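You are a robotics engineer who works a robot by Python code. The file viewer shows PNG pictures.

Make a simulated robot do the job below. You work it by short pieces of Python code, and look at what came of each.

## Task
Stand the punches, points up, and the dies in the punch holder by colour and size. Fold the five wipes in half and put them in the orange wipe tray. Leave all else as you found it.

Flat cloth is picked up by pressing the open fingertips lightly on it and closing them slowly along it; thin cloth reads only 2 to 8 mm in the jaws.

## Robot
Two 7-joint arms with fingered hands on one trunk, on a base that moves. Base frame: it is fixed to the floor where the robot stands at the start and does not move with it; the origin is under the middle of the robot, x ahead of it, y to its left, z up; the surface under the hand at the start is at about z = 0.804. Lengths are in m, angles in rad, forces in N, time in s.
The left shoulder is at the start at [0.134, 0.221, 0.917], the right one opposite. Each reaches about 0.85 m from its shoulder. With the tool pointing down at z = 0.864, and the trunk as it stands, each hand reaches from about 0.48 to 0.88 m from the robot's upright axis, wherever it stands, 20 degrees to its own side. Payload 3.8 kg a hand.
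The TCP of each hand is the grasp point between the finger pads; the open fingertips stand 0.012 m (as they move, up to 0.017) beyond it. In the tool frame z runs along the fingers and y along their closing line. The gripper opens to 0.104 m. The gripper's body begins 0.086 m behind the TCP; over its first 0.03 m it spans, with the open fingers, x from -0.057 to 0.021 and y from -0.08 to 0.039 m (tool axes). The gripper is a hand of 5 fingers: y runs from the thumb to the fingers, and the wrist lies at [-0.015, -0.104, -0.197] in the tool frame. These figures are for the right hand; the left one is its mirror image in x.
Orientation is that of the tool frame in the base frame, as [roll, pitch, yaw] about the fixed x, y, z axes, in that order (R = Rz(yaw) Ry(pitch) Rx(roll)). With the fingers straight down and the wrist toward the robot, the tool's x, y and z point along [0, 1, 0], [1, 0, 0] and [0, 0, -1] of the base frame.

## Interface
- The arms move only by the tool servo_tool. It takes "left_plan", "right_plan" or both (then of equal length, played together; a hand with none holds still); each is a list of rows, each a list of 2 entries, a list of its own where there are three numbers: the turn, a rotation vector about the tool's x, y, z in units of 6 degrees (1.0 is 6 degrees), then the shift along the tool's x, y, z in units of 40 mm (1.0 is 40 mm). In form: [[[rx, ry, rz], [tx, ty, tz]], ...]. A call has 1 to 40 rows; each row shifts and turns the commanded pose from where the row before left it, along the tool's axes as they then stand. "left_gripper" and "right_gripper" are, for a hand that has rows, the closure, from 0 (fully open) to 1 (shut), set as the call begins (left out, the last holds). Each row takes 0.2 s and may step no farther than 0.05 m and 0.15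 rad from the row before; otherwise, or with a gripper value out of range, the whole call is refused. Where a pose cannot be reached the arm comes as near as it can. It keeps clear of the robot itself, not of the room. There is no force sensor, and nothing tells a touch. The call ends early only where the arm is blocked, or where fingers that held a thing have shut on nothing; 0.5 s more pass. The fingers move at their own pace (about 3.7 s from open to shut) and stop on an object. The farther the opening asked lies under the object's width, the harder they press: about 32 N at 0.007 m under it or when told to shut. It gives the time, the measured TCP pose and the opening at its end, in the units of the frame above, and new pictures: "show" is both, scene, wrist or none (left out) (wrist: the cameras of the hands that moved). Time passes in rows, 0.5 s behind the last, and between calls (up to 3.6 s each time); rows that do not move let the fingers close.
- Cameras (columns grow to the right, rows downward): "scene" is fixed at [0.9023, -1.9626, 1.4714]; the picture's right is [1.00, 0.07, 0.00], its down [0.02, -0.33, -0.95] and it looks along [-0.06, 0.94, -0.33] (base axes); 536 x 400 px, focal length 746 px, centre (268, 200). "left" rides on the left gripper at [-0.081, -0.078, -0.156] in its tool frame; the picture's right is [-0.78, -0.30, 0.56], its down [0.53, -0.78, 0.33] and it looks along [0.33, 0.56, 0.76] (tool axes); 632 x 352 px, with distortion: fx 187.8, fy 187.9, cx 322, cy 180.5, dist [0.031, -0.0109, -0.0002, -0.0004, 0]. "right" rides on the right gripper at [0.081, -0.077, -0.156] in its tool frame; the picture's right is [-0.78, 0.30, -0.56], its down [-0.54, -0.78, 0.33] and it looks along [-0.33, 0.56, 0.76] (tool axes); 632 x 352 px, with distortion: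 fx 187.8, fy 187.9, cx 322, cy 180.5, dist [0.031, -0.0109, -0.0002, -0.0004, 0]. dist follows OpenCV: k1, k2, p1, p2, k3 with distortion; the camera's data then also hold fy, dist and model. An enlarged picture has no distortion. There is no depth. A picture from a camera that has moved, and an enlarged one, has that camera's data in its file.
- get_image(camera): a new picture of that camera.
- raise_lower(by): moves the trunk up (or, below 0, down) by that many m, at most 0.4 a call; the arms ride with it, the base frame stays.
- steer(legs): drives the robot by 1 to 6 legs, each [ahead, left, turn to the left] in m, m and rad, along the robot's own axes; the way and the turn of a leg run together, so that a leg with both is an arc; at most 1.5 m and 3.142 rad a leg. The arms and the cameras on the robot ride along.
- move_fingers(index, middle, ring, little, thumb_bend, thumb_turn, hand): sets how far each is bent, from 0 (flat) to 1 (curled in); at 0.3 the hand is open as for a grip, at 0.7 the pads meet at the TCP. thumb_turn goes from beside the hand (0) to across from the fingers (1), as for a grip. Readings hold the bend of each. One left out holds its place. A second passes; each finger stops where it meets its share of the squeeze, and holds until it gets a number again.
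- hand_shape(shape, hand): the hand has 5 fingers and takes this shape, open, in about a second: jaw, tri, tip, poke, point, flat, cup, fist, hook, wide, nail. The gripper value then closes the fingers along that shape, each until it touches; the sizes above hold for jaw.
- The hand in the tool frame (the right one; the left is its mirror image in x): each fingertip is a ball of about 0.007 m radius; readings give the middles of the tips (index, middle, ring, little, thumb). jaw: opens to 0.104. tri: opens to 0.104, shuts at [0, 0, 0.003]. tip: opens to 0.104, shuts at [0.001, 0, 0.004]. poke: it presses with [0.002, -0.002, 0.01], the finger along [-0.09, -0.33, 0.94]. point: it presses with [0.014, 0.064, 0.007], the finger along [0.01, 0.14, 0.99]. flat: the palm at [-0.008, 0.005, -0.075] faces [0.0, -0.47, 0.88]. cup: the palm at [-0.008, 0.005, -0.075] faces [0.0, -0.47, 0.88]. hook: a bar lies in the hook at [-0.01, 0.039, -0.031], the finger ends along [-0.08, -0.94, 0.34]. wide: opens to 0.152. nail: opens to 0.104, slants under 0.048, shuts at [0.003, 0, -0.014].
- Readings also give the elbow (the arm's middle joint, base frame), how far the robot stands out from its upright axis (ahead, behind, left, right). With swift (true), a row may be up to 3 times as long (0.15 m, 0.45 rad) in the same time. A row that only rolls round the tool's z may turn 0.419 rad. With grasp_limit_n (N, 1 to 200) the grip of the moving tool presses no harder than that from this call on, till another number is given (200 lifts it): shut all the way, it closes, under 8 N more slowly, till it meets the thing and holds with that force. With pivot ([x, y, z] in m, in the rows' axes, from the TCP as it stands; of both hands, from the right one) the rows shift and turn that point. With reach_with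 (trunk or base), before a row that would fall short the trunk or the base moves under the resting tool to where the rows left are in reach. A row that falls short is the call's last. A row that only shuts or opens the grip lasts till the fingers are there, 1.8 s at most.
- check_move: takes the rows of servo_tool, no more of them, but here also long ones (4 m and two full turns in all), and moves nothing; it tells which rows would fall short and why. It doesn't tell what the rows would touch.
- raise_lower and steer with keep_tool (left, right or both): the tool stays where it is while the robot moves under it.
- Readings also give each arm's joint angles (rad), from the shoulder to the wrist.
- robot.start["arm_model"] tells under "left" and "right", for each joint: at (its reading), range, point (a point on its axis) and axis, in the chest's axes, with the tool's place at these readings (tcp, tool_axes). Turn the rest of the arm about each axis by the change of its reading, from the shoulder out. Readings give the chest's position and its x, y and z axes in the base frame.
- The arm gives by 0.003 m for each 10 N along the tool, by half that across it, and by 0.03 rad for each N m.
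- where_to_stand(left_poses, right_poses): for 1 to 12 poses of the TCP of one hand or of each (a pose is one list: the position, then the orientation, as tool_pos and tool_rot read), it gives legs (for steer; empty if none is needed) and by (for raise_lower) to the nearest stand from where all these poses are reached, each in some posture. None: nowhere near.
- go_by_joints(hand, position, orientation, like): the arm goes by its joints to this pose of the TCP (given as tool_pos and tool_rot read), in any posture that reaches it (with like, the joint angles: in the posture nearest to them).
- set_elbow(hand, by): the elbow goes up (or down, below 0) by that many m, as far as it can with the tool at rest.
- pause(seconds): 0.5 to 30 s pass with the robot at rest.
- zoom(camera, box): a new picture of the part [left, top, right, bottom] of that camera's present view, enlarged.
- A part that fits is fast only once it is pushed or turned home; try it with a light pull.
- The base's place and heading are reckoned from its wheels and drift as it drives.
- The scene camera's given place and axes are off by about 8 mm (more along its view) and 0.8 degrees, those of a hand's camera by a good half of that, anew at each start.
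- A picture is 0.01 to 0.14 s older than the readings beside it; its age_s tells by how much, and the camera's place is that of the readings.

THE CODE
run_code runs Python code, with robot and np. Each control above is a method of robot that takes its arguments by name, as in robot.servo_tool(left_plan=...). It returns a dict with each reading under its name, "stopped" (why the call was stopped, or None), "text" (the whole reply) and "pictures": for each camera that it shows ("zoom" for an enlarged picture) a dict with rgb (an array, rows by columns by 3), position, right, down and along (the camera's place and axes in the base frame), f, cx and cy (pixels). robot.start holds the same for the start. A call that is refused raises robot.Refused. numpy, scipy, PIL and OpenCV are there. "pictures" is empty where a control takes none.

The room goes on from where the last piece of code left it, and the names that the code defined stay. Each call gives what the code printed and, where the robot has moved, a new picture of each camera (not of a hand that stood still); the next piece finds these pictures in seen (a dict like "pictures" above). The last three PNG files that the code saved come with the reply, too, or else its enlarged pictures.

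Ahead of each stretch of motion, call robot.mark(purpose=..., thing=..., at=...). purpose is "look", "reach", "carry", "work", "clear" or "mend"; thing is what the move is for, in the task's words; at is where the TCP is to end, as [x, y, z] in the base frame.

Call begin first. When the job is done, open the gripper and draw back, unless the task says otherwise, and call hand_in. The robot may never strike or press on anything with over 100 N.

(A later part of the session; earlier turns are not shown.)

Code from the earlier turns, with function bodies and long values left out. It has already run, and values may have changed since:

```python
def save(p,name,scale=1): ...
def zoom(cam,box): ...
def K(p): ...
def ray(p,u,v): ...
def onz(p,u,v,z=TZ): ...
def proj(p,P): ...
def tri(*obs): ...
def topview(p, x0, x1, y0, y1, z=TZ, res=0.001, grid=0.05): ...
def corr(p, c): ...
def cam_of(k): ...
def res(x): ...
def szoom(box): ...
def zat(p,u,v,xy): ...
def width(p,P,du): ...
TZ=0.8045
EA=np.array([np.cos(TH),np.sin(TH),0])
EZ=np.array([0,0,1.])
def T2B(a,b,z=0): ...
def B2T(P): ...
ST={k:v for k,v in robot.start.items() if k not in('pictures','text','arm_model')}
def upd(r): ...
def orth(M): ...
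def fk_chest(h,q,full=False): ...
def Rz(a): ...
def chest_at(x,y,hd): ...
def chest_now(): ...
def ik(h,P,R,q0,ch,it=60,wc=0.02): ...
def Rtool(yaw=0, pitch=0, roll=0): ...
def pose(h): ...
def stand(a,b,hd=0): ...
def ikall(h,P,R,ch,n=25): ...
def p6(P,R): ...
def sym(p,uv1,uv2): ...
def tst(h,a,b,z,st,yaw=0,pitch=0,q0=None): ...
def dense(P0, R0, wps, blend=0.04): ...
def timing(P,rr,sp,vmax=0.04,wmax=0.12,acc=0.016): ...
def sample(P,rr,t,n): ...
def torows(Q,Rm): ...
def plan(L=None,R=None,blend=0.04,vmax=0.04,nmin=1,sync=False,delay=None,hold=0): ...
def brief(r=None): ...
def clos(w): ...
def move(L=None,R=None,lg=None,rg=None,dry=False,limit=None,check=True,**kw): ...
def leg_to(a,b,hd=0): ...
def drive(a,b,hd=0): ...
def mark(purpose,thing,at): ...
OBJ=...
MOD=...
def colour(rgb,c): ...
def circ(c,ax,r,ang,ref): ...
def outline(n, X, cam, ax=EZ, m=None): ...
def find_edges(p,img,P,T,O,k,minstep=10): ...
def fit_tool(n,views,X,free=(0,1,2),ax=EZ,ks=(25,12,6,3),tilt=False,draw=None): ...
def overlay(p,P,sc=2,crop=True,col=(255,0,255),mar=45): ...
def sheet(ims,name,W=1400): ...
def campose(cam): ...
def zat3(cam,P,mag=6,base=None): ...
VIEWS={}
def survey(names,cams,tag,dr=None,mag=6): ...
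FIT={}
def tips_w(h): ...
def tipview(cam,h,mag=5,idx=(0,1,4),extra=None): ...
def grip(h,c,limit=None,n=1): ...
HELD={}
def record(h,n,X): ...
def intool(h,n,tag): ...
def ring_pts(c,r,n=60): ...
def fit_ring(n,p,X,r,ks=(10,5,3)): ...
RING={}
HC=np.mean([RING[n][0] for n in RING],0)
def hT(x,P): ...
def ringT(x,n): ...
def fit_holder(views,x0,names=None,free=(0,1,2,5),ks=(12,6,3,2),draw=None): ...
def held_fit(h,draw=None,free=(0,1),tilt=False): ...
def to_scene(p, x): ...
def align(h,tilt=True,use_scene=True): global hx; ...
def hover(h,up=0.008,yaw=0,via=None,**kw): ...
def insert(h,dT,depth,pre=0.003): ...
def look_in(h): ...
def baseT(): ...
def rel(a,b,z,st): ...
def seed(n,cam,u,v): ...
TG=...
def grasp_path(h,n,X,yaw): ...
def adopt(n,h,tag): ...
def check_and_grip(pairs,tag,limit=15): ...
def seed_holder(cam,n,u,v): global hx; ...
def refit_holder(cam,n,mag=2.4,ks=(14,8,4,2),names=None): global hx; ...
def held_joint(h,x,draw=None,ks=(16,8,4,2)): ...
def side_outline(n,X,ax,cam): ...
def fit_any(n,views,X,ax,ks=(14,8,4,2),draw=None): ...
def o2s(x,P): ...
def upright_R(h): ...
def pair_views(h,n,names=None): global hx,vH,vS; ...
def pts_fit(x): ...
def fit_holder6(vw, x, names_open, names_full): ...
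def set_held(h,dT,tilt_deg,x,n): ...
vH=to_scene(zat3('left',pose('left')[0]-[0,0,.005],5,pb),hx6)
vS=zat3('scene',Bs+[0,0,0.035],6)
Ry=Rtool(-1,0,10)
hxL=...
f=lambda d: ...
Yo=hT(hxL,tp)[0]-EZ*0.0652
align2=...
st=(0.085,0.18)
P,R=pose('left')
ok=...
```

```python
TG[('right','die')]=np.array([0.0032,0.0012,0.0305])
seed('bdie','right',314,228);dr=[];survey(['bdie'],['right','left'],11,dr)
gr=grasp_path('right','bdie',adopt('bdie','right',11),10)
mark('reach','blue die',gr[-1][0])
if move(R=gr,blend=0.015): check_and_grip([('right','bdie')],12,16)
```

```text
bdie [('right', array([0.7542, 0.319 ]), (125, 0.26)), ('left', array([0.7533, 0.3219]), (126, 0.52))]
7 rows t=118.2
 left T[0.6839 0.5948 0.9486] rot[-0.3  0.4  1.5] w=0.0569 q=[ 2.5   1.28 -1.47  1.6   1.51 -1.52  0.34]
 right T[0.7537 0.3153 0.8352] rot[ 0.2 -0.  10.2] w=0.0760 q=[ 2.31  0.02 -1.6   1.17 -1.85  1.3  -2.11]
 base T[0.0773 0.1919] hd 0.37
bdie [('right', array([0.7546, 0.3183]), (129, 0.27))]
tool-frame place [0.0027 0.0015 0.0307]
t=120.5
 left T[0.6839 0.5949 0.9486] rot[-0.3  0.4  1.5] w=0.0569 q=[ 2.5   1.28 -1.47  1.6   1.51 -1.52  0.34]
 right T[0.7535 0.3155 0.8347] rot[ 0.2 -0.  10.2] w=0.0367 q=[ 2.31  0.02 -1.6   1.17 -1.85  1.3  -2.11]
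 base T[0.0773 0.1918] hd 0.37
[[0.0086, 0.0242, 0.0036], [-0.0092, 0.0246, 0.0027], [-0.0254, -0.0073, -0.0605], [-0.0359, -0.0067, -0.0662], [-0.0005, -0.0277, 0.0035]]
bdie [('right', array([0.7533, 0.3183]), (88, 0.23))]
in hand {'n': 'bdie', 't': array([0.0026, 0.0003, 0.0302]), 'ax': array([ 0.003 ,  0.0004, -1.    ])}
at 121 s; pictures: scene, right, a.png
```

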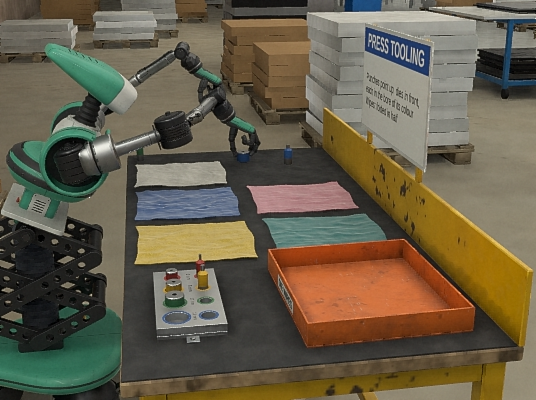

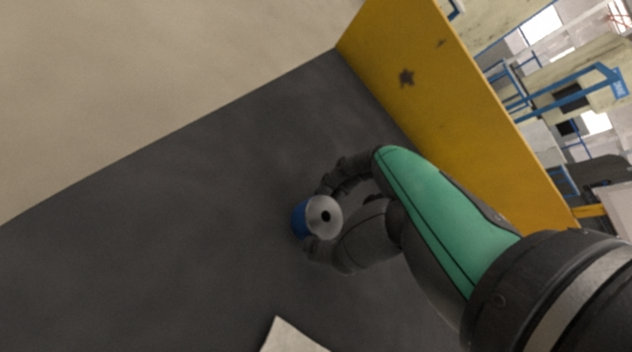

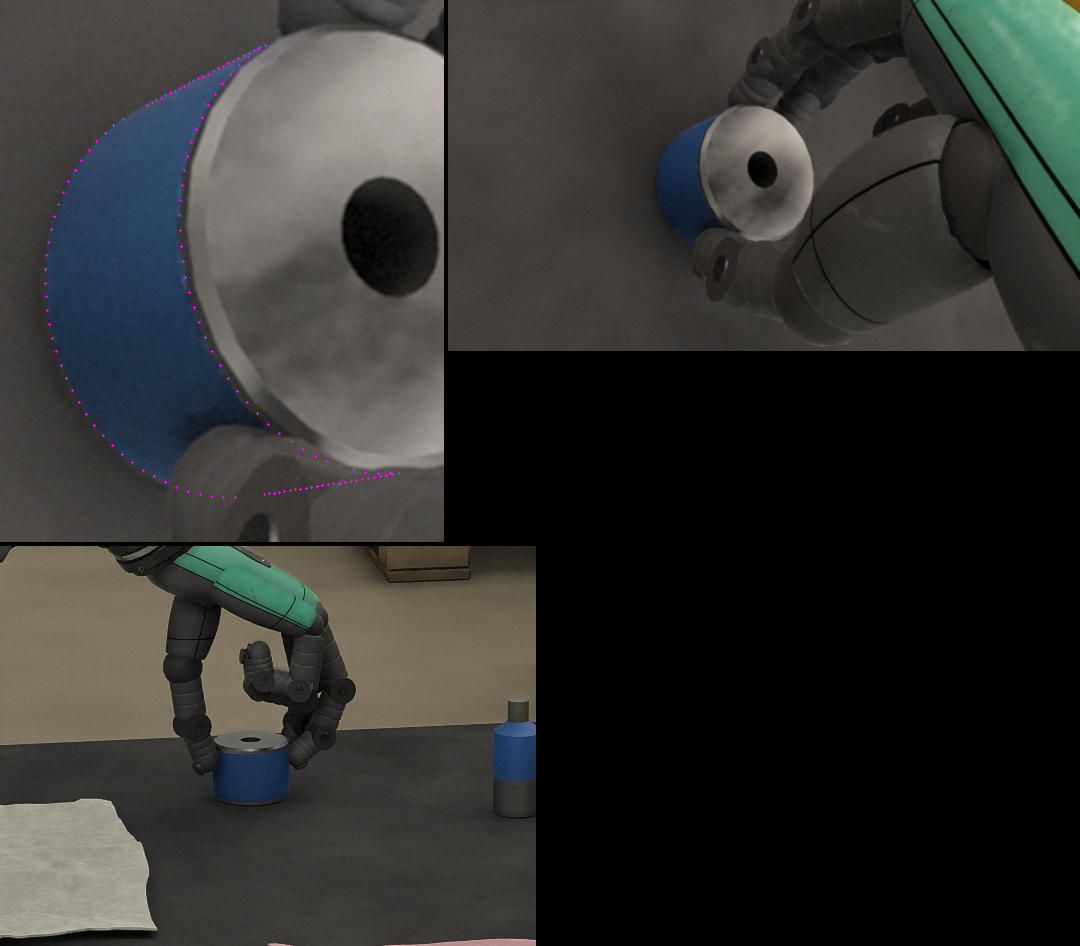

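```python
st2=(-0.07,-0.79)
PR,RR=pose('right');Rb=Rtool(-8)
mark('reach','blue punch',T2B(0.896,0.259,0.846))
move(R=[(PR+[0,0,0.075],RR,0.6),(rel(0.4575,-0.865,0.935,st2),Rtool(0))],
     L=[(T2B(0.87,0.29,0.925),Rb),(T2B(0.894,0.257,0.888),Rb,0.7)],delay={'left':5})
OBJ['bpunch']=np.array([0.896,0.2595,TZ]);dr=[];survey(['bpunch'],['left'],13,dr)
pb=campose('left');qL=zat3('left',pose('left')[0]-[0,0,.02],4,pb);qS=zat3('scene',T2B(0.888,0.265,0.86),6)
sheet([qL['rgb'],qS['rgb']]+dr,'a.png')
```

```text
19 rows t=124.9
 left T[0.8942 0.2575 0.8875] rot[-0.1 -0.1 -7.9] w=0.0569 q=[ 2.28  0.07 -1.49  0.52  1.41 -1.23  0.34]
 right T[0.604  0.1166 0.9356] rot[-0.3 -0.2 -0.1] w=0.0364 q=[ 2.52  0.72 -1.41  2.02 -1.65  1.68 -1.86]
 base T[0.0773 0.1919] hd 0.37
bpunch [('left', array([0.8971, 0.257 ]), (127, 0.35))]
at 125 s; pictures: scene, right, left, a.png
```

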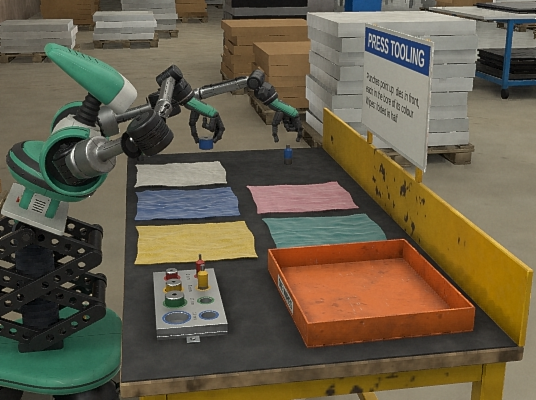

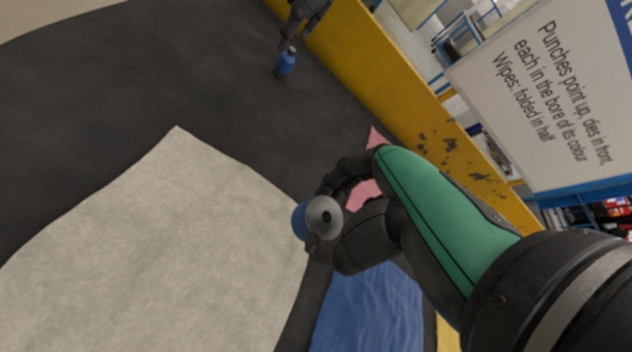

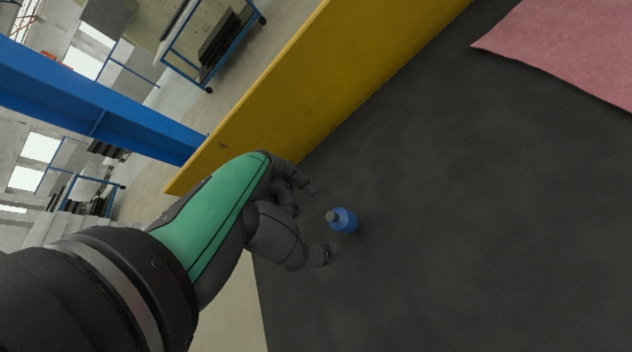

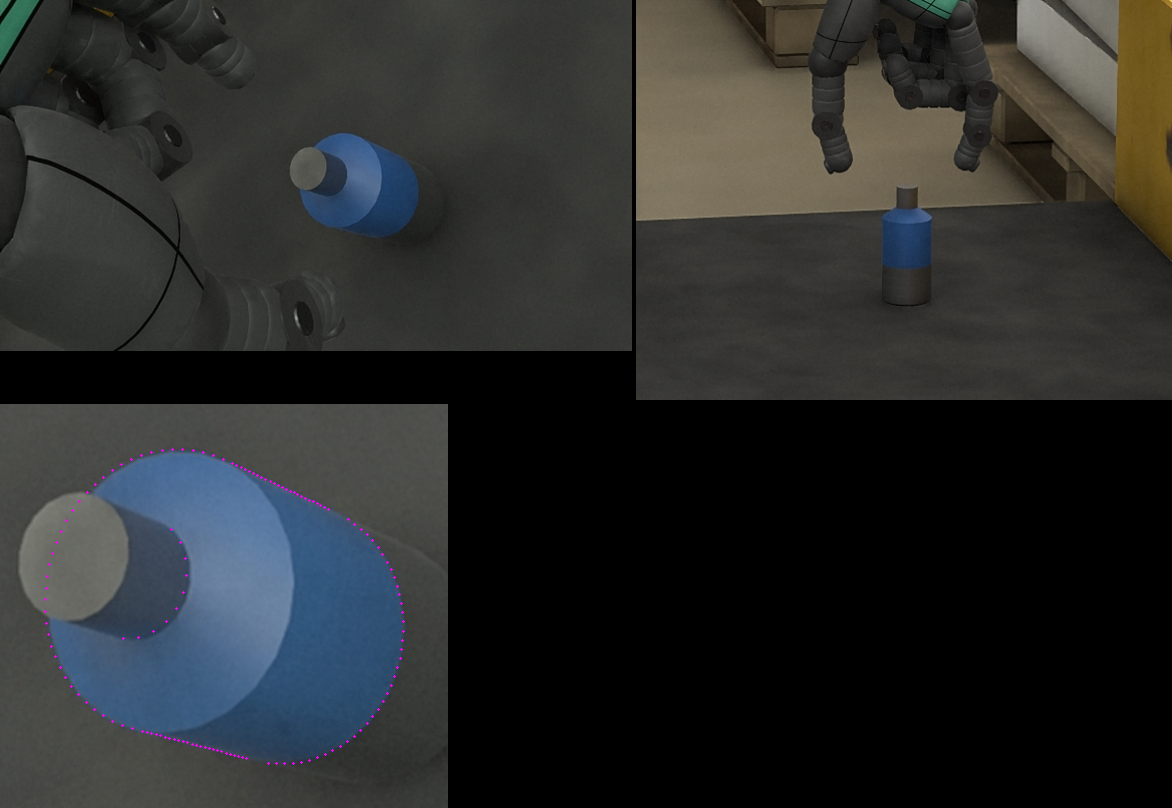

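```python
TG[('left','punch')]=np.array([0.0028,0.0,0.043])
X=adopt('bpunch','left',13);Pg=X-Rb@TG[('left','punch')];P,R=pose('left')
if move(L=[(np.r_[Pg[:2],P[2]-0.012],Rb,0.5),(Pg,Rb,0.4)],blend=0.008):
    t=intool('left','bpunch',14)
    if abs(t[0]-0.0028)<0.0012: check_and_grip([('left','bpunch')],14,10)
```

```text
4 rows t=126.0
 left T[0.897  0.254  0.8473] rot[-0.1 -0.1 -8. ] w=0.0569 q=[ 2.22  0.12 -1.5   0.63  1.36 -1.18  0.41]
 right T[0.6042 0.1165 0.9355] rot[-0.2 -0.2 -0.1] w=0.0364 q=[ 2.52  0.73 -1.41  2.02 -1.65  1.68 -1.86]
 base T[0.0773 0.1919] hd 0.37
bpunch [('left', array([0.8964, 0.2566]), (124, 0.72))]
tool-frame place [ 0.0025 -0.001   0.0428]
bpunch [('left', array([0.8964, 0.2566]), (123, 0.66))]
tool-frame place [ 0.0025 -0.001   0.0428]
t=128.1
 left T[0.8969 0.2541 0.8475] rot[-0.1 -0.1 -8. ] w=0.0230 q=[ 2.22  0.12 -1.5   0.63  1.36 -1.18  0.41]
 right T[0.6042 0.1166 0.9355] rot[-0.3 -0.2 -0.1] w=0.0364 q=[ 2.52  0.73 -1.41  2.02 -1.65  1.68 -1.86]
 base T[0.0773 0.1919] hd 0.37
[[-0.0008, 0.0169, 0.0039], [0.0076, -0.0038, -0.0522], [0.025, -0.0068, -0.0609], [0.0361, -0.0073, -0.0674], [0.0003, -0.0206, 0.0034]]
bpunch [('left', array([0.8962, 0.2567]), (98, 0.42))]
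in hand {'n': 'bpunch', 't': array([ 0.0026, -0.0011,  0.043 ]), 'ax': array([-0.002 ,  0.0016, -1.    ])}
at 128 s; pictures: scene, left, a.png
```

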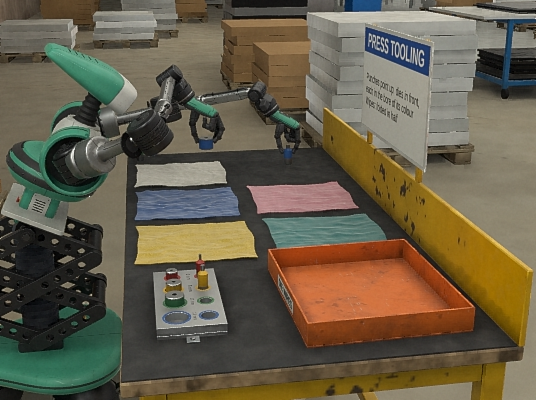

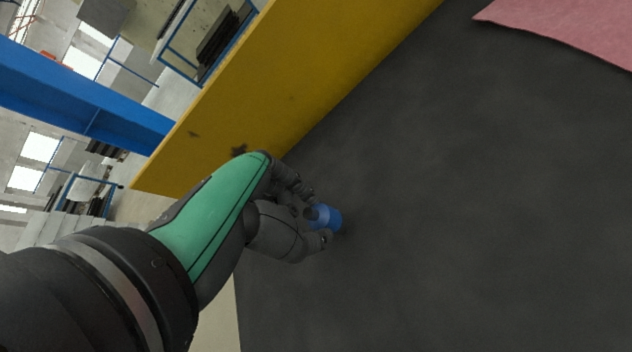

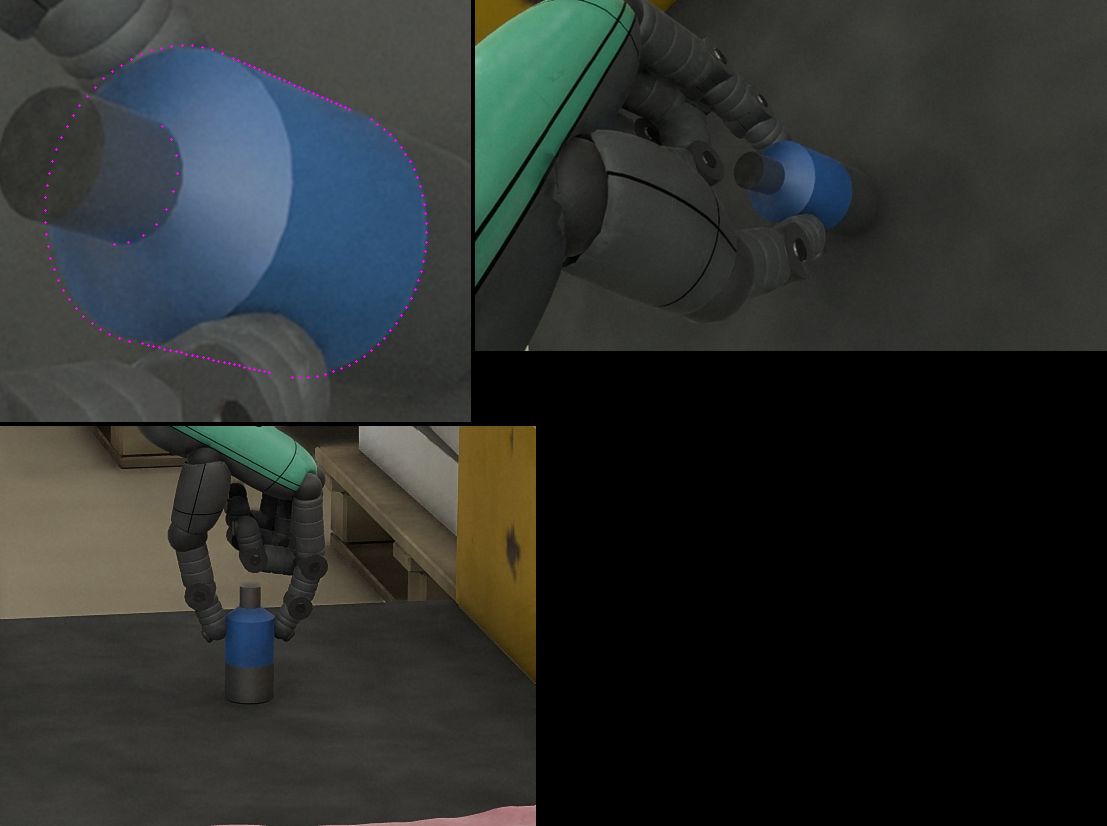

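```python
PL,RL=pose('left')
mark('carry','blue die and blue punch',T2B(0.4575,-0.865,0.845))
move(L=[(PL+T2B(-0.005,0,0.05),RL,0.6),(rel(0.53,-0.60,0.95,st2),Rtool(-3))])
dr=[]
for h in('right','left'):
    (Y,info),X=held_fit(h,dr);print(h,'carried',B2T(X),'fit',B2T(Y),info,ST[h+'_fingertips'])
if ST['left_gripper_width']>0.019:
    drive(*st2);print(ST['left_fingertips'])
    hx=np.r_[T2B(-0.012,-0.016,-0.0015),0,0,-0.02]
    sheet(refit_holder('right','gdie',ks=(24,14,6,3,2),mag=2,names=['bdie','gpunch','bpunch','gdie','ydie']),'a.png')
```

```text
11 rows t=130.8
 left T[0.6777 0.3822 0.9517] rot[ 0.4  0.2 -3.3] w=0.0220 q=[ 2.51  0.95 -1.46  1.82  1.5  -1.55  0.81]
 right T[0.6042 0.1166 0.9354] rot[-0.2 -0.2 -0.1] w=0.0364 q=[ 2.54  0.73 -1.43  2.02 -1.64  1.67 -1.86]
 base T[0.0774 0.1919] hd 0.37
right carried [0.6046 0.1191 0.9052] fit [0.6049 0.1193 0.9052] (83, 0.39) [[0.0075, 0.0239, 0.0047], [-0.0093, 0.0249, 0.0036], [-0.0246, -0.0041, -0.0664], [-0.0381, -0.0051, -0.0709], [0.0002, -0.0276, 0.0026]]
left carried [0.6766 0.3851 0.9087] fit [0.6768 0.3845 0.9087] (72, 0.34) [[-0.0008, 0.0169, 0.0039], [0.0085, -0.0016, -0.0574], [0.0253, -0.0057, -0.0649], [0.0369, -0.0056, -0.0695], [0.0005, -0.0206, 0.003]]
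t=136.3
 left T[ 0.5239 -0.6316  0.951 ] rot[ 0.4  0.4 -4.5] w=0.0220 q=[ 2.51  0.95 -1.46  1.82  1.5  -1.55  0.81]
 right T[ 0.4448 -0.8953  0.9356] rot[-0.3 -0.2 -1.3] w=0.0364 q=[ 2.54  0.73 -1.43  2.02 -1.64  1.67 -1.85]
 base T[-0.0747 -0.8152] hd -0.89
[[-0.0008, 0.0169, 0.0039], [0.0085, -0.0016, -0.0574], [0.0253, -0.0057, -0.0649], [0.0369, -0.0056, -0.0695], [0.0005, -0.0206, 0.003]]
holder [-0.0226 -0.0269 -0.0019] -2.05 (266, 0.37)
at 136 s; pictures: scene, right, left, a.png
```

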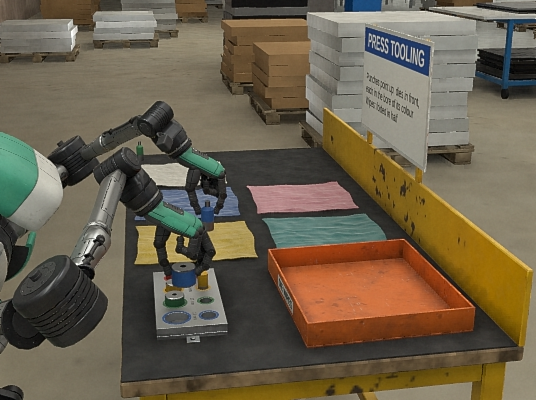

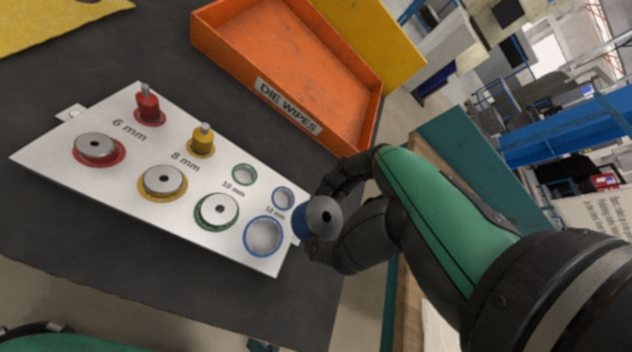

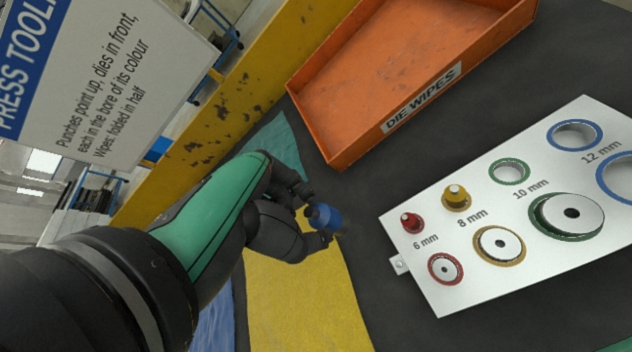

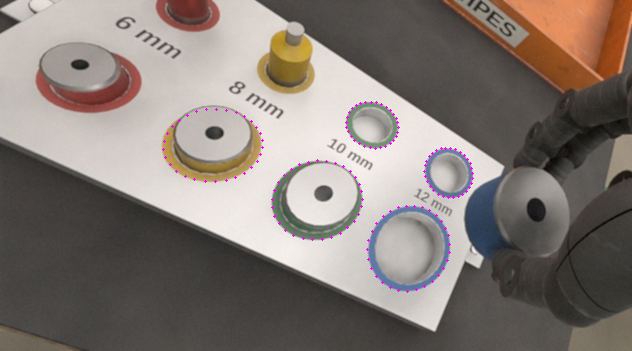

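```python
hv=hover('right',0.009,-1.5);mark('carry','blue die',hv[-1][0]-[0,0,0.022])
move(R=hv,blend=0.02)
out=align2('right','bdie',['gpunch','bpunch'],['rdie','ydie','gdie','bdie','ypunch','rpunch']);print(ST['left_fingertips'])
```

```text
5 rows t=137.7
 left T[ 0.5235 -0.6324  0.9513] rot[ 0.4  0.4 -4.5] w=0.0220 q=[ 2.51  0.95 -1.46  1.82  1.5  -1.55  0.81]
 right T[ 0.4311 -0.8783  0.8648] rot[ 0.3  0.2 -1.4] w=0.0364 q=[ 2.44  0.73 -1.49  2.18 -1.76  1.61 -1.7 ]
 base T[-0.0747 -0.8153] hd -0.89
holder [-0.0228 -0.0269 -0.0006] [ 0.4181  0.8682 -1.8621] (320, 0.48)
carried [-0.4528 -0.1769  7.6843]
upright foot [ 0.0303 -0.3433  7.1373] (182, 0.81)
fit foot [0.0483 0.0781 7.2421] tilt [-0.041  -1.3852] (163, 0.74)
[[0.0003, 0.0161, 0.0048], [0.0085, -0.0016, -0.0574], [0.0252, -0.0039, -0.0647], [0.037, -0.0057, -0.071], [0.0011, -0.0213, 0.0033]]
at 138 s; pictures: scene, right, a.png
```

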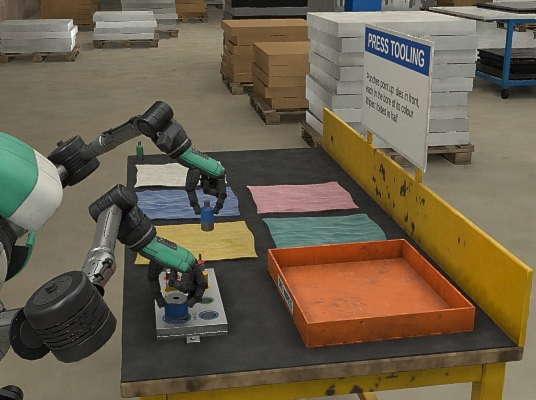

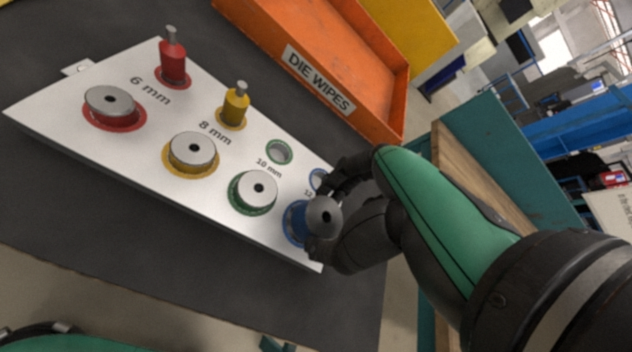

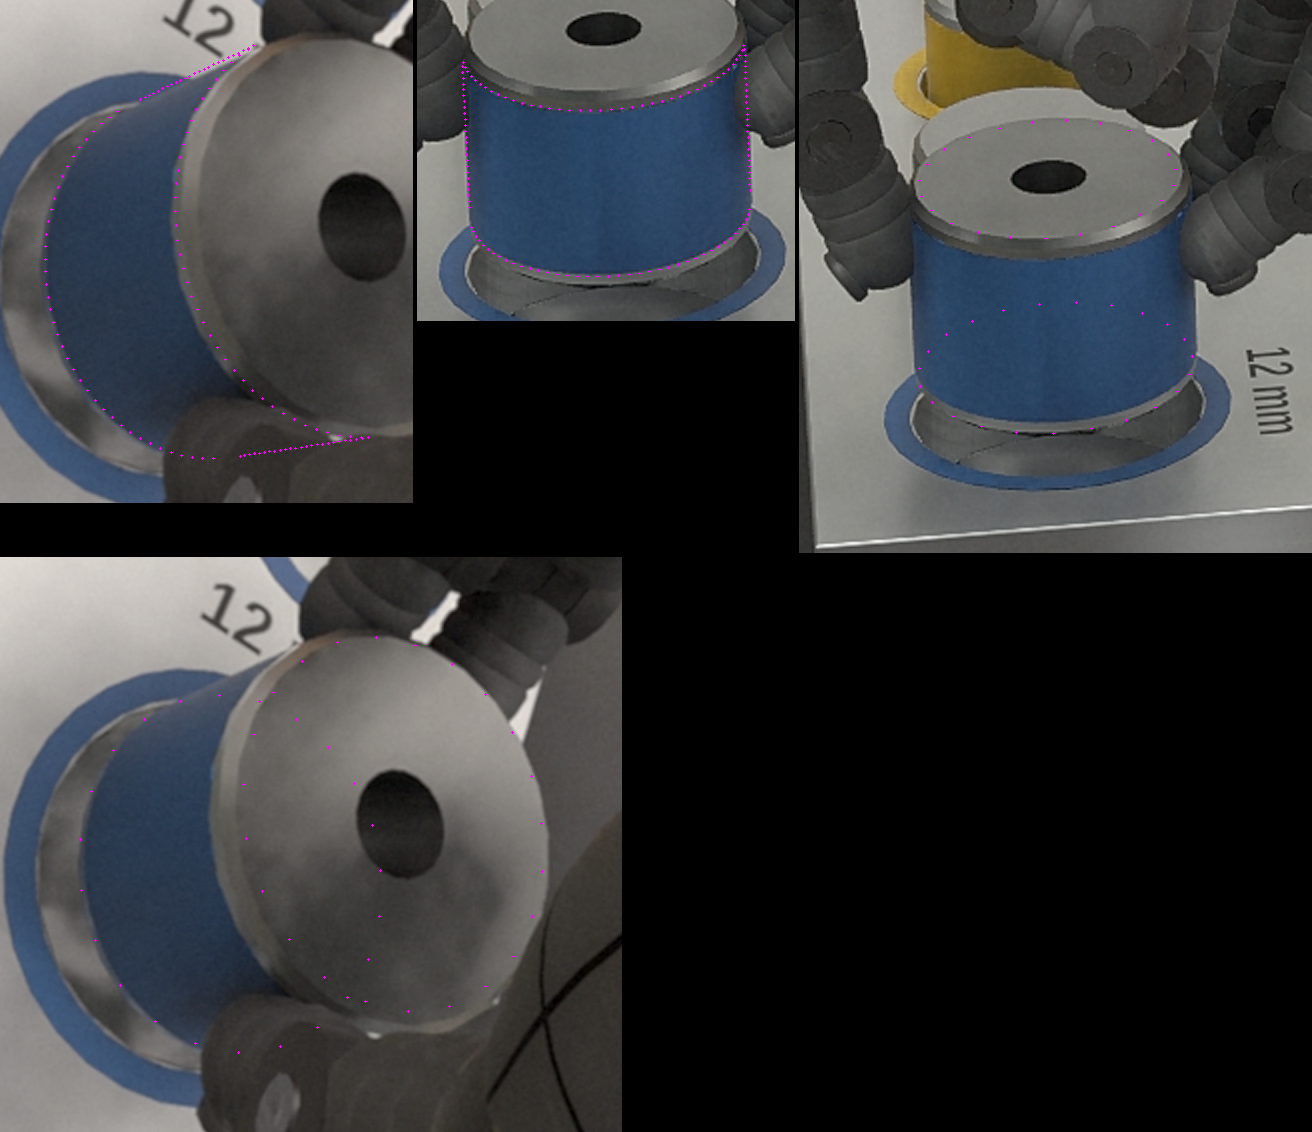

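```python
insert('right',(0.0,-0.0002,0.0072),0.013)
look_in('right')
sc0=campose('scene')
def skel(h,P,R,x):
    ch=chest_now();q,e,m,el=ik(h,P,R,ST[h+'_joint angles'],ch);p,r,pts,axs=fk_chest(h,q,True);W=ch[0]+pts@ch[1].T
    return proj(sc0,o2s(x,np.array([W[3],W[6],P+R@[0,0.04,-0.08],P]))).round(0).tolist(),round(e,3),round(m,2),B2T(el).round(2)
print('roi',proj(sc0,RING['bpunch'][0]+np.array([[0,0,0],[0,0,.075]])))
for c in[(0.56,-1.13,0.95),(0.55,-1.12,1.05),(0.55,-1.10,1.1),(0.65,-1.12,1.0),(0.68,-1.10,1.03)]: print(c,skel('right',T2B(*c),Rtool(-2),hx))
```

```text
t=139.4
 left T[ 0.5236 -0.6323  0.951 ] rot[ 0.4  0.4 -4.5] w=0.0216 q=[ 2.51  0.95 -1.46  1.82  1.5  -1.55  0.81]
 right T[ 0.4309 -0.8778  0.8447] rot[ 0.2  0.3 -1.4] w=0.0364 q=[ 2.4   0.73 -1.52  2.21 -1.8   1.59 -1.67]
 base T[-0.0747 -0.8153] hd -0.89
aim [ 0.4311 -0.8781  0.8446]
scene: foot - bore mouth (mm) [  0.0386  -0.0093 -13.1655] (60, 0.36)
roi [[208.7525 315.0019]
 [207.6967 278.6111]]
(0.56, -1.13, 0.95) ([[23.0, 371.0], [226.0, 225.0], [299.0, 263.0], [273.0, 312.0]], np.float64(0.0), 0.4, array([ 0.21, -1.28,  0.98]))
(0.55, -1.12, 1.05) ([[36.0, 321.0], [216.0, 156.0], [291.0, 198.0], [265.0, 250.0]], np.float64(0.0), 0.29, array([ 0.23, -1.24,  1.03]))
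(0.55, -1.1, 1.1) ([[44.0, 286.0], [214.0, 119.0], [288.0, 162.0], [262.0, 215.0]], np.float64(0.0), 0.23, array([ 0.24, -1.21,  1.06]))
(0.65, -1.12, 1.0) ([[74.0, 303.0], [285.0, 186.0], [354.0, 225.0], [328.0, 275.0]], np.float64(0.0), 0.18, array([ 0.27, -1.2 ,  1.03]))
(0.68, -1.1, 1.03) ([[91.0, 263.0], [302.0, 161.0], [370.0, 201.0], [343.0, 251.0]], np.float64(0.0), 0.03, array([ 0.29, -1.13,  1.06]))
at 139 s; pictures: scene, right, a.png
```

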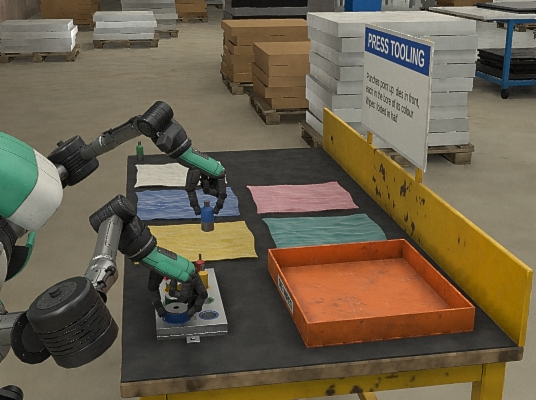

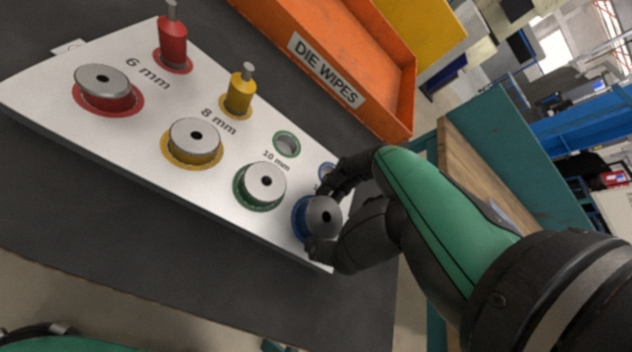

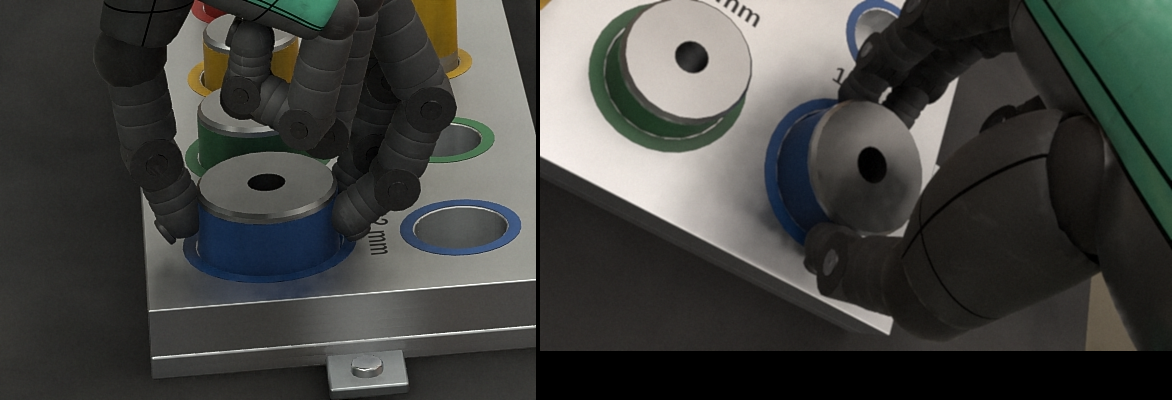

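```python
P,R=pose('right')
mark('clear','blue die',T2B(0.57,-1.12,0.99))
move(R=[(P+[0,0,0.06],R,0.6),(T2B(0.57,-1.12,0.99),Rtool(-2))],rg=clos(0.07),delay={'right':4})
hv=hover('left',0.009,-4)
mark('carry','blue punch',hv[-1][0]-[0,0,0.023])
move(L=[(hv[0][0]+T2B(0,0.02,0.04),hv[0][1])]+hv,blend=0.02)
out=align2('left','bpunch',['gpunch'],['rdie','ydie','gdie','bdie','bpunch']);print(ST['left_fingertips'])
```

```text
16 rows t=144.0
 left T[ 0.5233 -0.6323  0.9513] rot[ 0.4  0.2 -4.5] w=0.0227 q=[ 2.51  0.95 -1.47  1.82  1.5  -1.55  0.81]
 right T[ 0.5694 -1.1203  0.9914] rot[-0.1 -0.2 -1.7] w=0.0706 q=[ 2.49  0.95 -1.41  1.46 -1.69  1.57 -2.63]
 base T[-0.0747 -0.8153] hd -0.89
11 rows t=146.7
 left T[ 0.4925 -0.88    0.8787] rot[ 0.   0.1 -4. ] w=0.0216 q=[ 2.46  0.31 -1.56  1.72  1.37 -1.52  1.37]
 right T[ 0.5691 -1.1199  0.9916] rot[-0.1 -0.3 -1.7] w=0.0706 q=[ 2.49  0.95 -1.41  1.47 -1.69  1.57 -2.63]
 base T[-0.0747 -0.8153] hd -0.89
holder [-0.0217 -0.0247 -0.0036] [-0.1215  0.313  -2.2558] (327, 0.24)
carried [-0.628  -2.2534 11.5298]
upright foot [ 0.6474 -1.6291  7.88  ] (196, 0.5)
fit foot [ 0.9151 -0.6869  7.9735] tilt [-0.6518 -1.7134] (196, 0.29)
[[0.0002, 0.0167, 0.0037], [0.0085, -0.0016, -0.0574], [0.0252, -0.0039, -0.0647], [0.037, -0.0057, -0.071], [-0.0005, -0.0219, 0.0022]]
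at 147 s; pictures: scene, right, left, a.png
```

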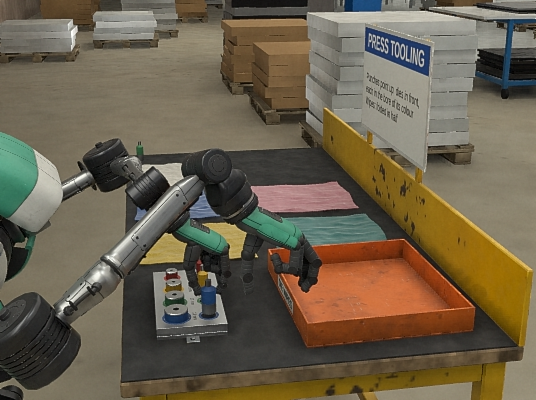

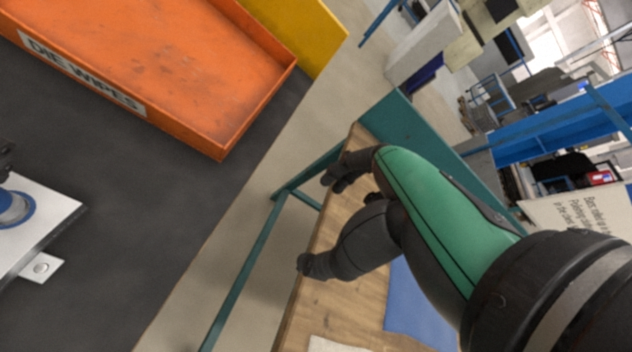

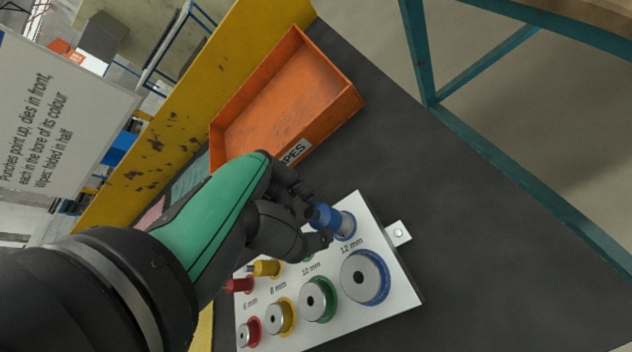

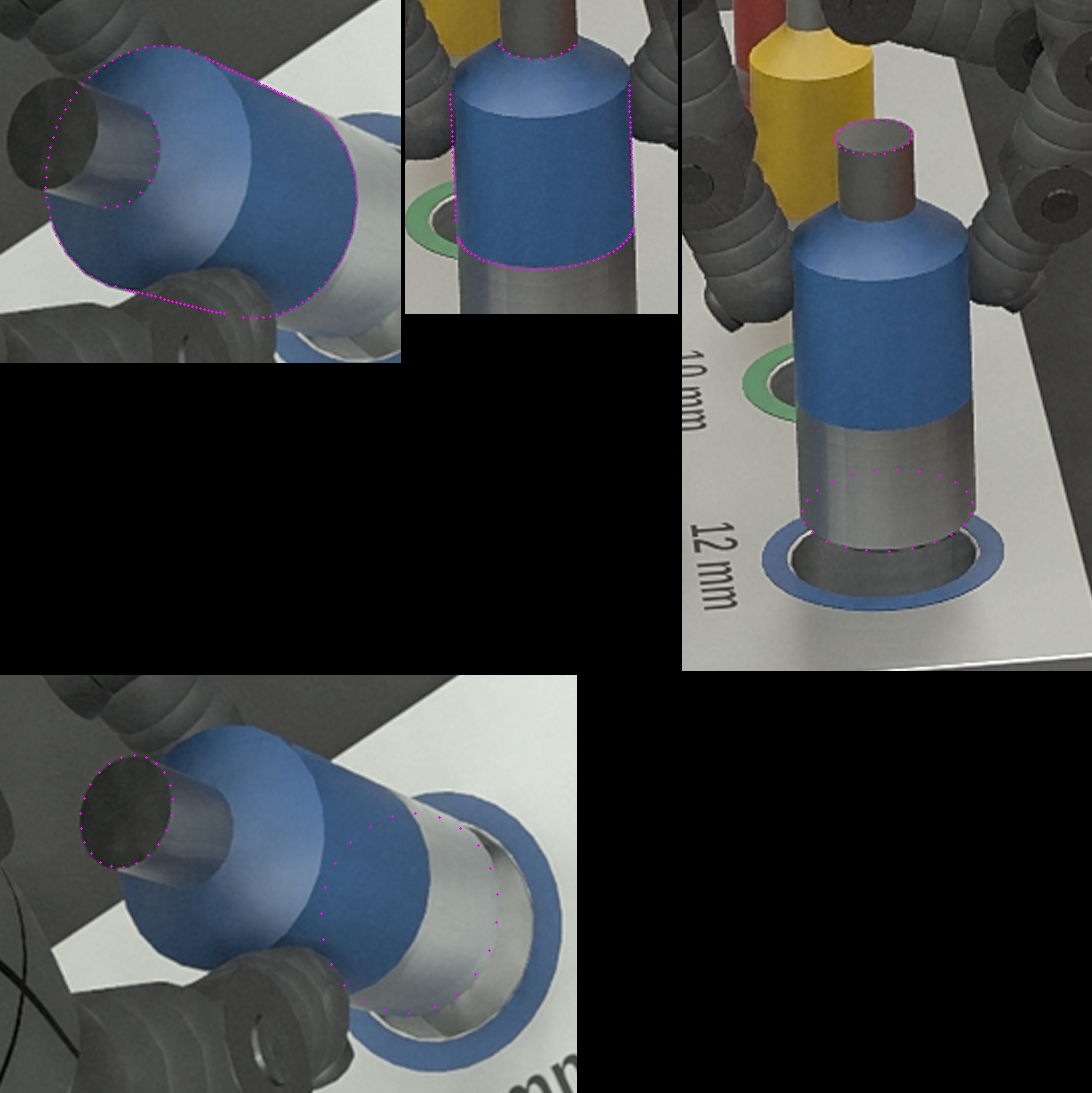

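```python
insert('left',(0.0009,-0.0008,0.008),0.0135);print(ST['left_fingertips'])
look_in('left')
for st in[(-0.06,-0.05),(-0.06,0.0),(-0.05,-0.1)]:
    for y in(0,25,45):
        q,e,m,el=ik('left',T2B(0.3988,0.403,0.85),Rtool(y,0,10),ST['left_joint angles'],stand(*st));print(st,y,round(e,3),round(m,2),q.round(2),B2T(el).round(2))
```

```text
t=148.5
 left T[ 0.4912 -0.8791  0.8568] rot[ 0.   0.1 -4.1] w=0.0216 q=[ 2.43  0.32 -1.58  1.76  1.33 -1.5   1.4 ]
 right T[ 0.5692 -1.1199  0.9914] rot[-0.1 -0.3 -1.7] w=0.0706 q=[ 2.49  0.95 -1.41  1.47 -1.69  1.57 -2.63]
 base T[-0.0747 -0.8153] hd -0.89
aim [ 0.4916 -0.8792  0.8572]
[[0.0002, 0.0167, 0.0037], [0.0085, -0.0016, -0.0574], [0.0252, -0.0039, -0.0647], [0.037, -0.0057, -0.071], [-0.0005, -0.0219, 0.0022]]
scene: foot - bore mouth (mm) [ -0.4727   0.1139 -13.8951] (97, 0.47)
(-0.06, -0.05) 0 0.0 0.3 [ 1.88  1.98 -1.03  2.22  1.55 -1.27  0.24] [-0.01  0.45  0.95]
(-0.06, -0.05) 25 0.0 0.25 [ 1.75  1.88 -0.89  2.26  1.32 -1.51  0.77] [0.02 0.45 0.95]
(-0.06, -0.05) 45 0.0 0.19 [ 1.73  1.72 -0.85  2.24  1.18 -1.82  1.11] [0.06 0.46 0.94]
(-0.06, 0.0) 0 0.0 0.18 [ 1.86  1.92 -0.96  2.33  1.51 -1.33  0.41] [0.   0.5  0.95]
(-0.06, 0.0) 25 0.0 0.16 [ 1.77  1.76 -0.86  2.35  1.3  -1.65  0.92] [0.05 0.51 0.94]
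(-0.06, 0.0) 45 0.0 0.04 [ 1.95  1.58 -1.03  2.31  1.18 -1.97  1.25] [0.1  0.51 0.93]
(-0.05, -0.1) 0 0.0 0.41 [ 1.91  2.04 -1.08  2.11  1.6  -1.24  0.07] [-0.02  0.39  0.94]
(-0.05, -0.1) 25 0.0 0.34 [ 1.78  1.98 -0.96  2.18  1.35 -1.41  0.62] [0.   0.4  0.96]
(-0.05, -0.1) 45 0.0 0.35 [ 1.63  1.88 -0.82  2.17  1.23 -1.64  1.  ] [0.03 0.4  0.96]
at 148 s; pictures: scene, left, a.png
```

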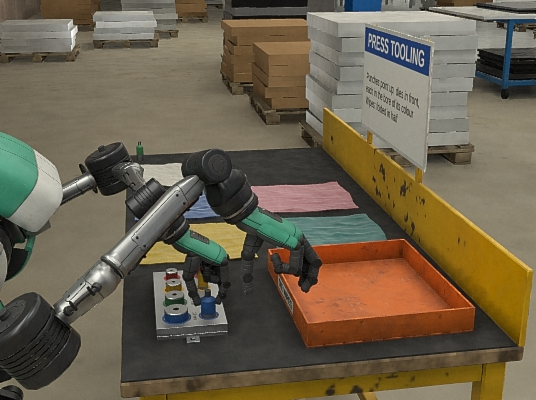

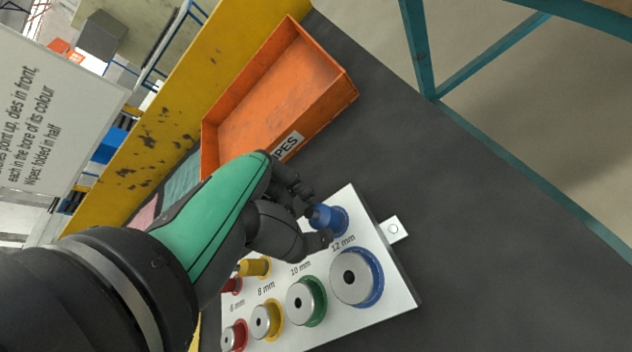

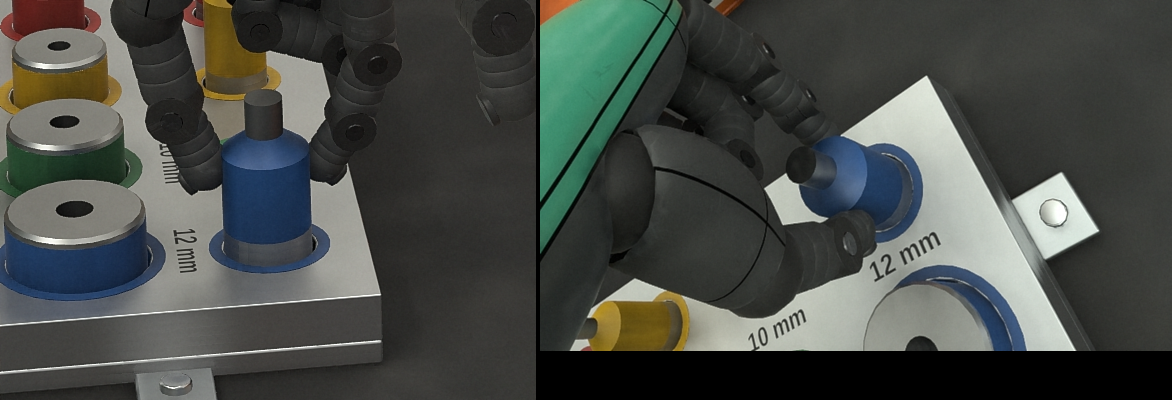

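```python
st=(-0.09,0.05)
P,R=pose('left');Rg=Rtool(0,0,10)
mark('clear','blue punch',P+[0,0,0.08])
ok=move(L=[(P+[0,0,0.08],R,0.6),(rel(0.405,0.385,0.925,st),Rg)],lg=clos(0.048),delay={'left':3},blend=0.03)
if ok:
    qs=zat3('scene',HC+[0,0,.02],5);save(qs,'a.png',1.5)
    mark('reach','green punch',T2B(0.405,0.39,0.846))
    drive(*st)
```

```text
19 rows t=153.8
 left T[ 0.419  -0.4805  0.9255] rot[9.8 0.1 0.1] w=0.0482 q=[ 2.56  1.48 -1.42  2.18  1.47 -1.7   0.61]
 right T[ 0.5688 -1.1195  0.9918] rot[-0.1 -0.3 -1.7] w=0.0706 q=[ 2.51  0.96 -1.43  1.47 -1.68  1.56 -2.63]
 base T[-0.0747 -0.8154] hd -0.89
t=158.6
 left T[0.412  0.3916 0.9256] rot[9.9 0.1 0.6] w=0.0482 q=[ 2.56  1.48 -1.42  2.18  1.47 -1.7   0.61]
 right T[ 0.5672 -0.2463  0.9915] rot[-0.1 -0.3 -1.3] w=0.0706 q=[ 2.51  0.95 -1.43  1.47 -1.68  1.56 -2.63]
 base T[-0.081   0.0578] hd -0.89
at 159 s; pictures: scene, right, left, a.png
```

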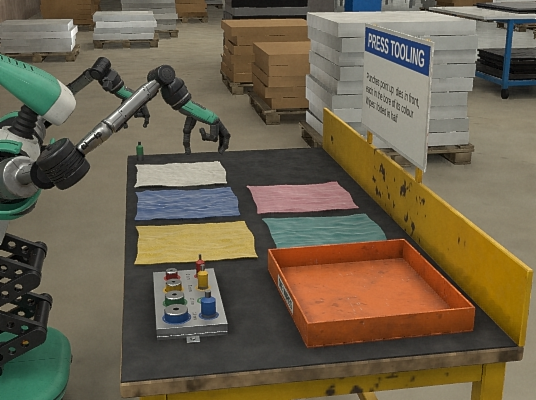

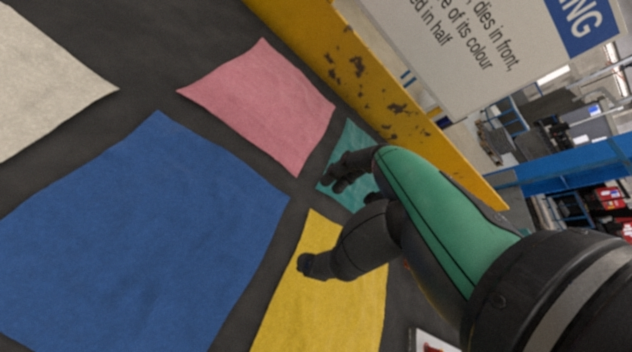

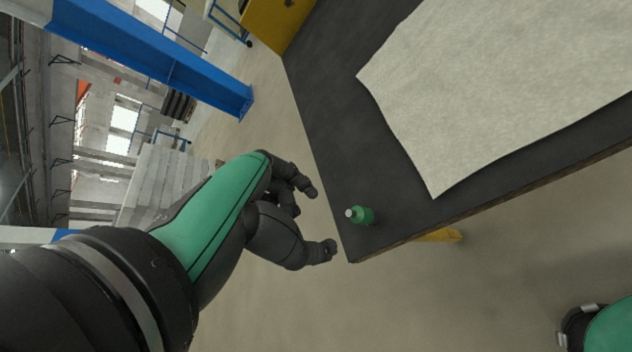

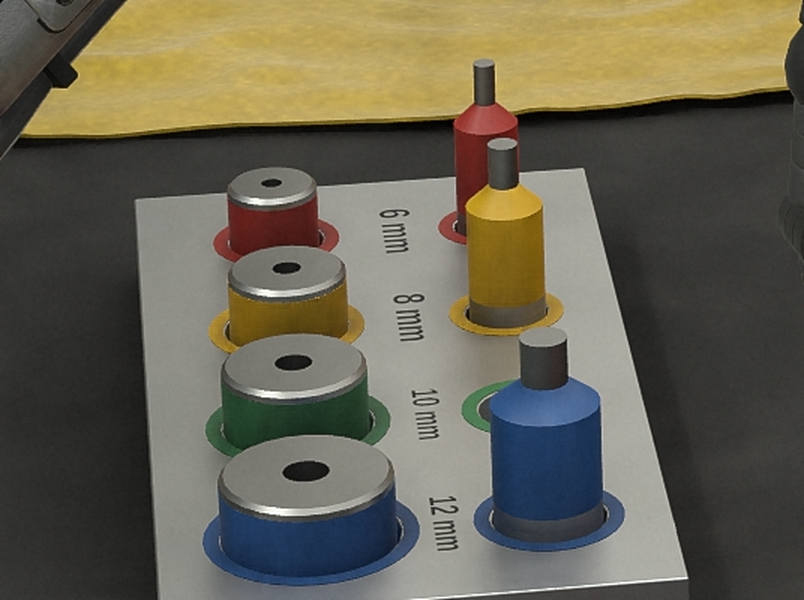

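```python
seed('gpunch','left',349,213);dr=[];survey(['gpunch'],['left'],15,dr);X=adopt('gpunch','left',15)
GP=np.array([0.0034,0.0003,0.0035])
Pg=X+EZ*0.041-Rg@GP
if move(L=[(Pg+[0,0,0.04],Rg,0.7)]):
    survey(['gpunch'],['left'],16,dr)
    X,info=fit_tool('gpunch',[VIEWS[('gpunch','left',15)],VIEWS[('gpunch','left',16)]],FIT[('gpunch','left',16)],ks=(6,3,2),draw=dr);print('two views',B2T(X),info)
    sheet(dr+[zat3('scene',T2B(0.3988,0.39,0.86),6)['rgb']],'a.png')
```

```text
gpunch [('left', array([0.4224, 0.3927]), (129, 0.25))]
4 rows t=159.8
 left T[0.4222 0.3889 0.888 ] rot[9.9 0.2 0.1] w=0.0482 q=[ 2.48  1.52 -1.46  2.24  1.4  -1.61  0.63]
 right T[ 0.567  -0.2455  0.9916] rot[-0.1 -0.3 -1.3] w=0.0706 q=[ 2.51  0.96 -1.43  1.47 -1.68  1.56 -2.63]
 base T[-0.0811  0.058 ] hd -0.89
gpunch [('left', array([0.4222, 0.3928]), (129, 0.44))]
two views [0.4227 0.3934 0.8032] (258, 0.49)
at 160 s; pictures: scene, left, a.png
```

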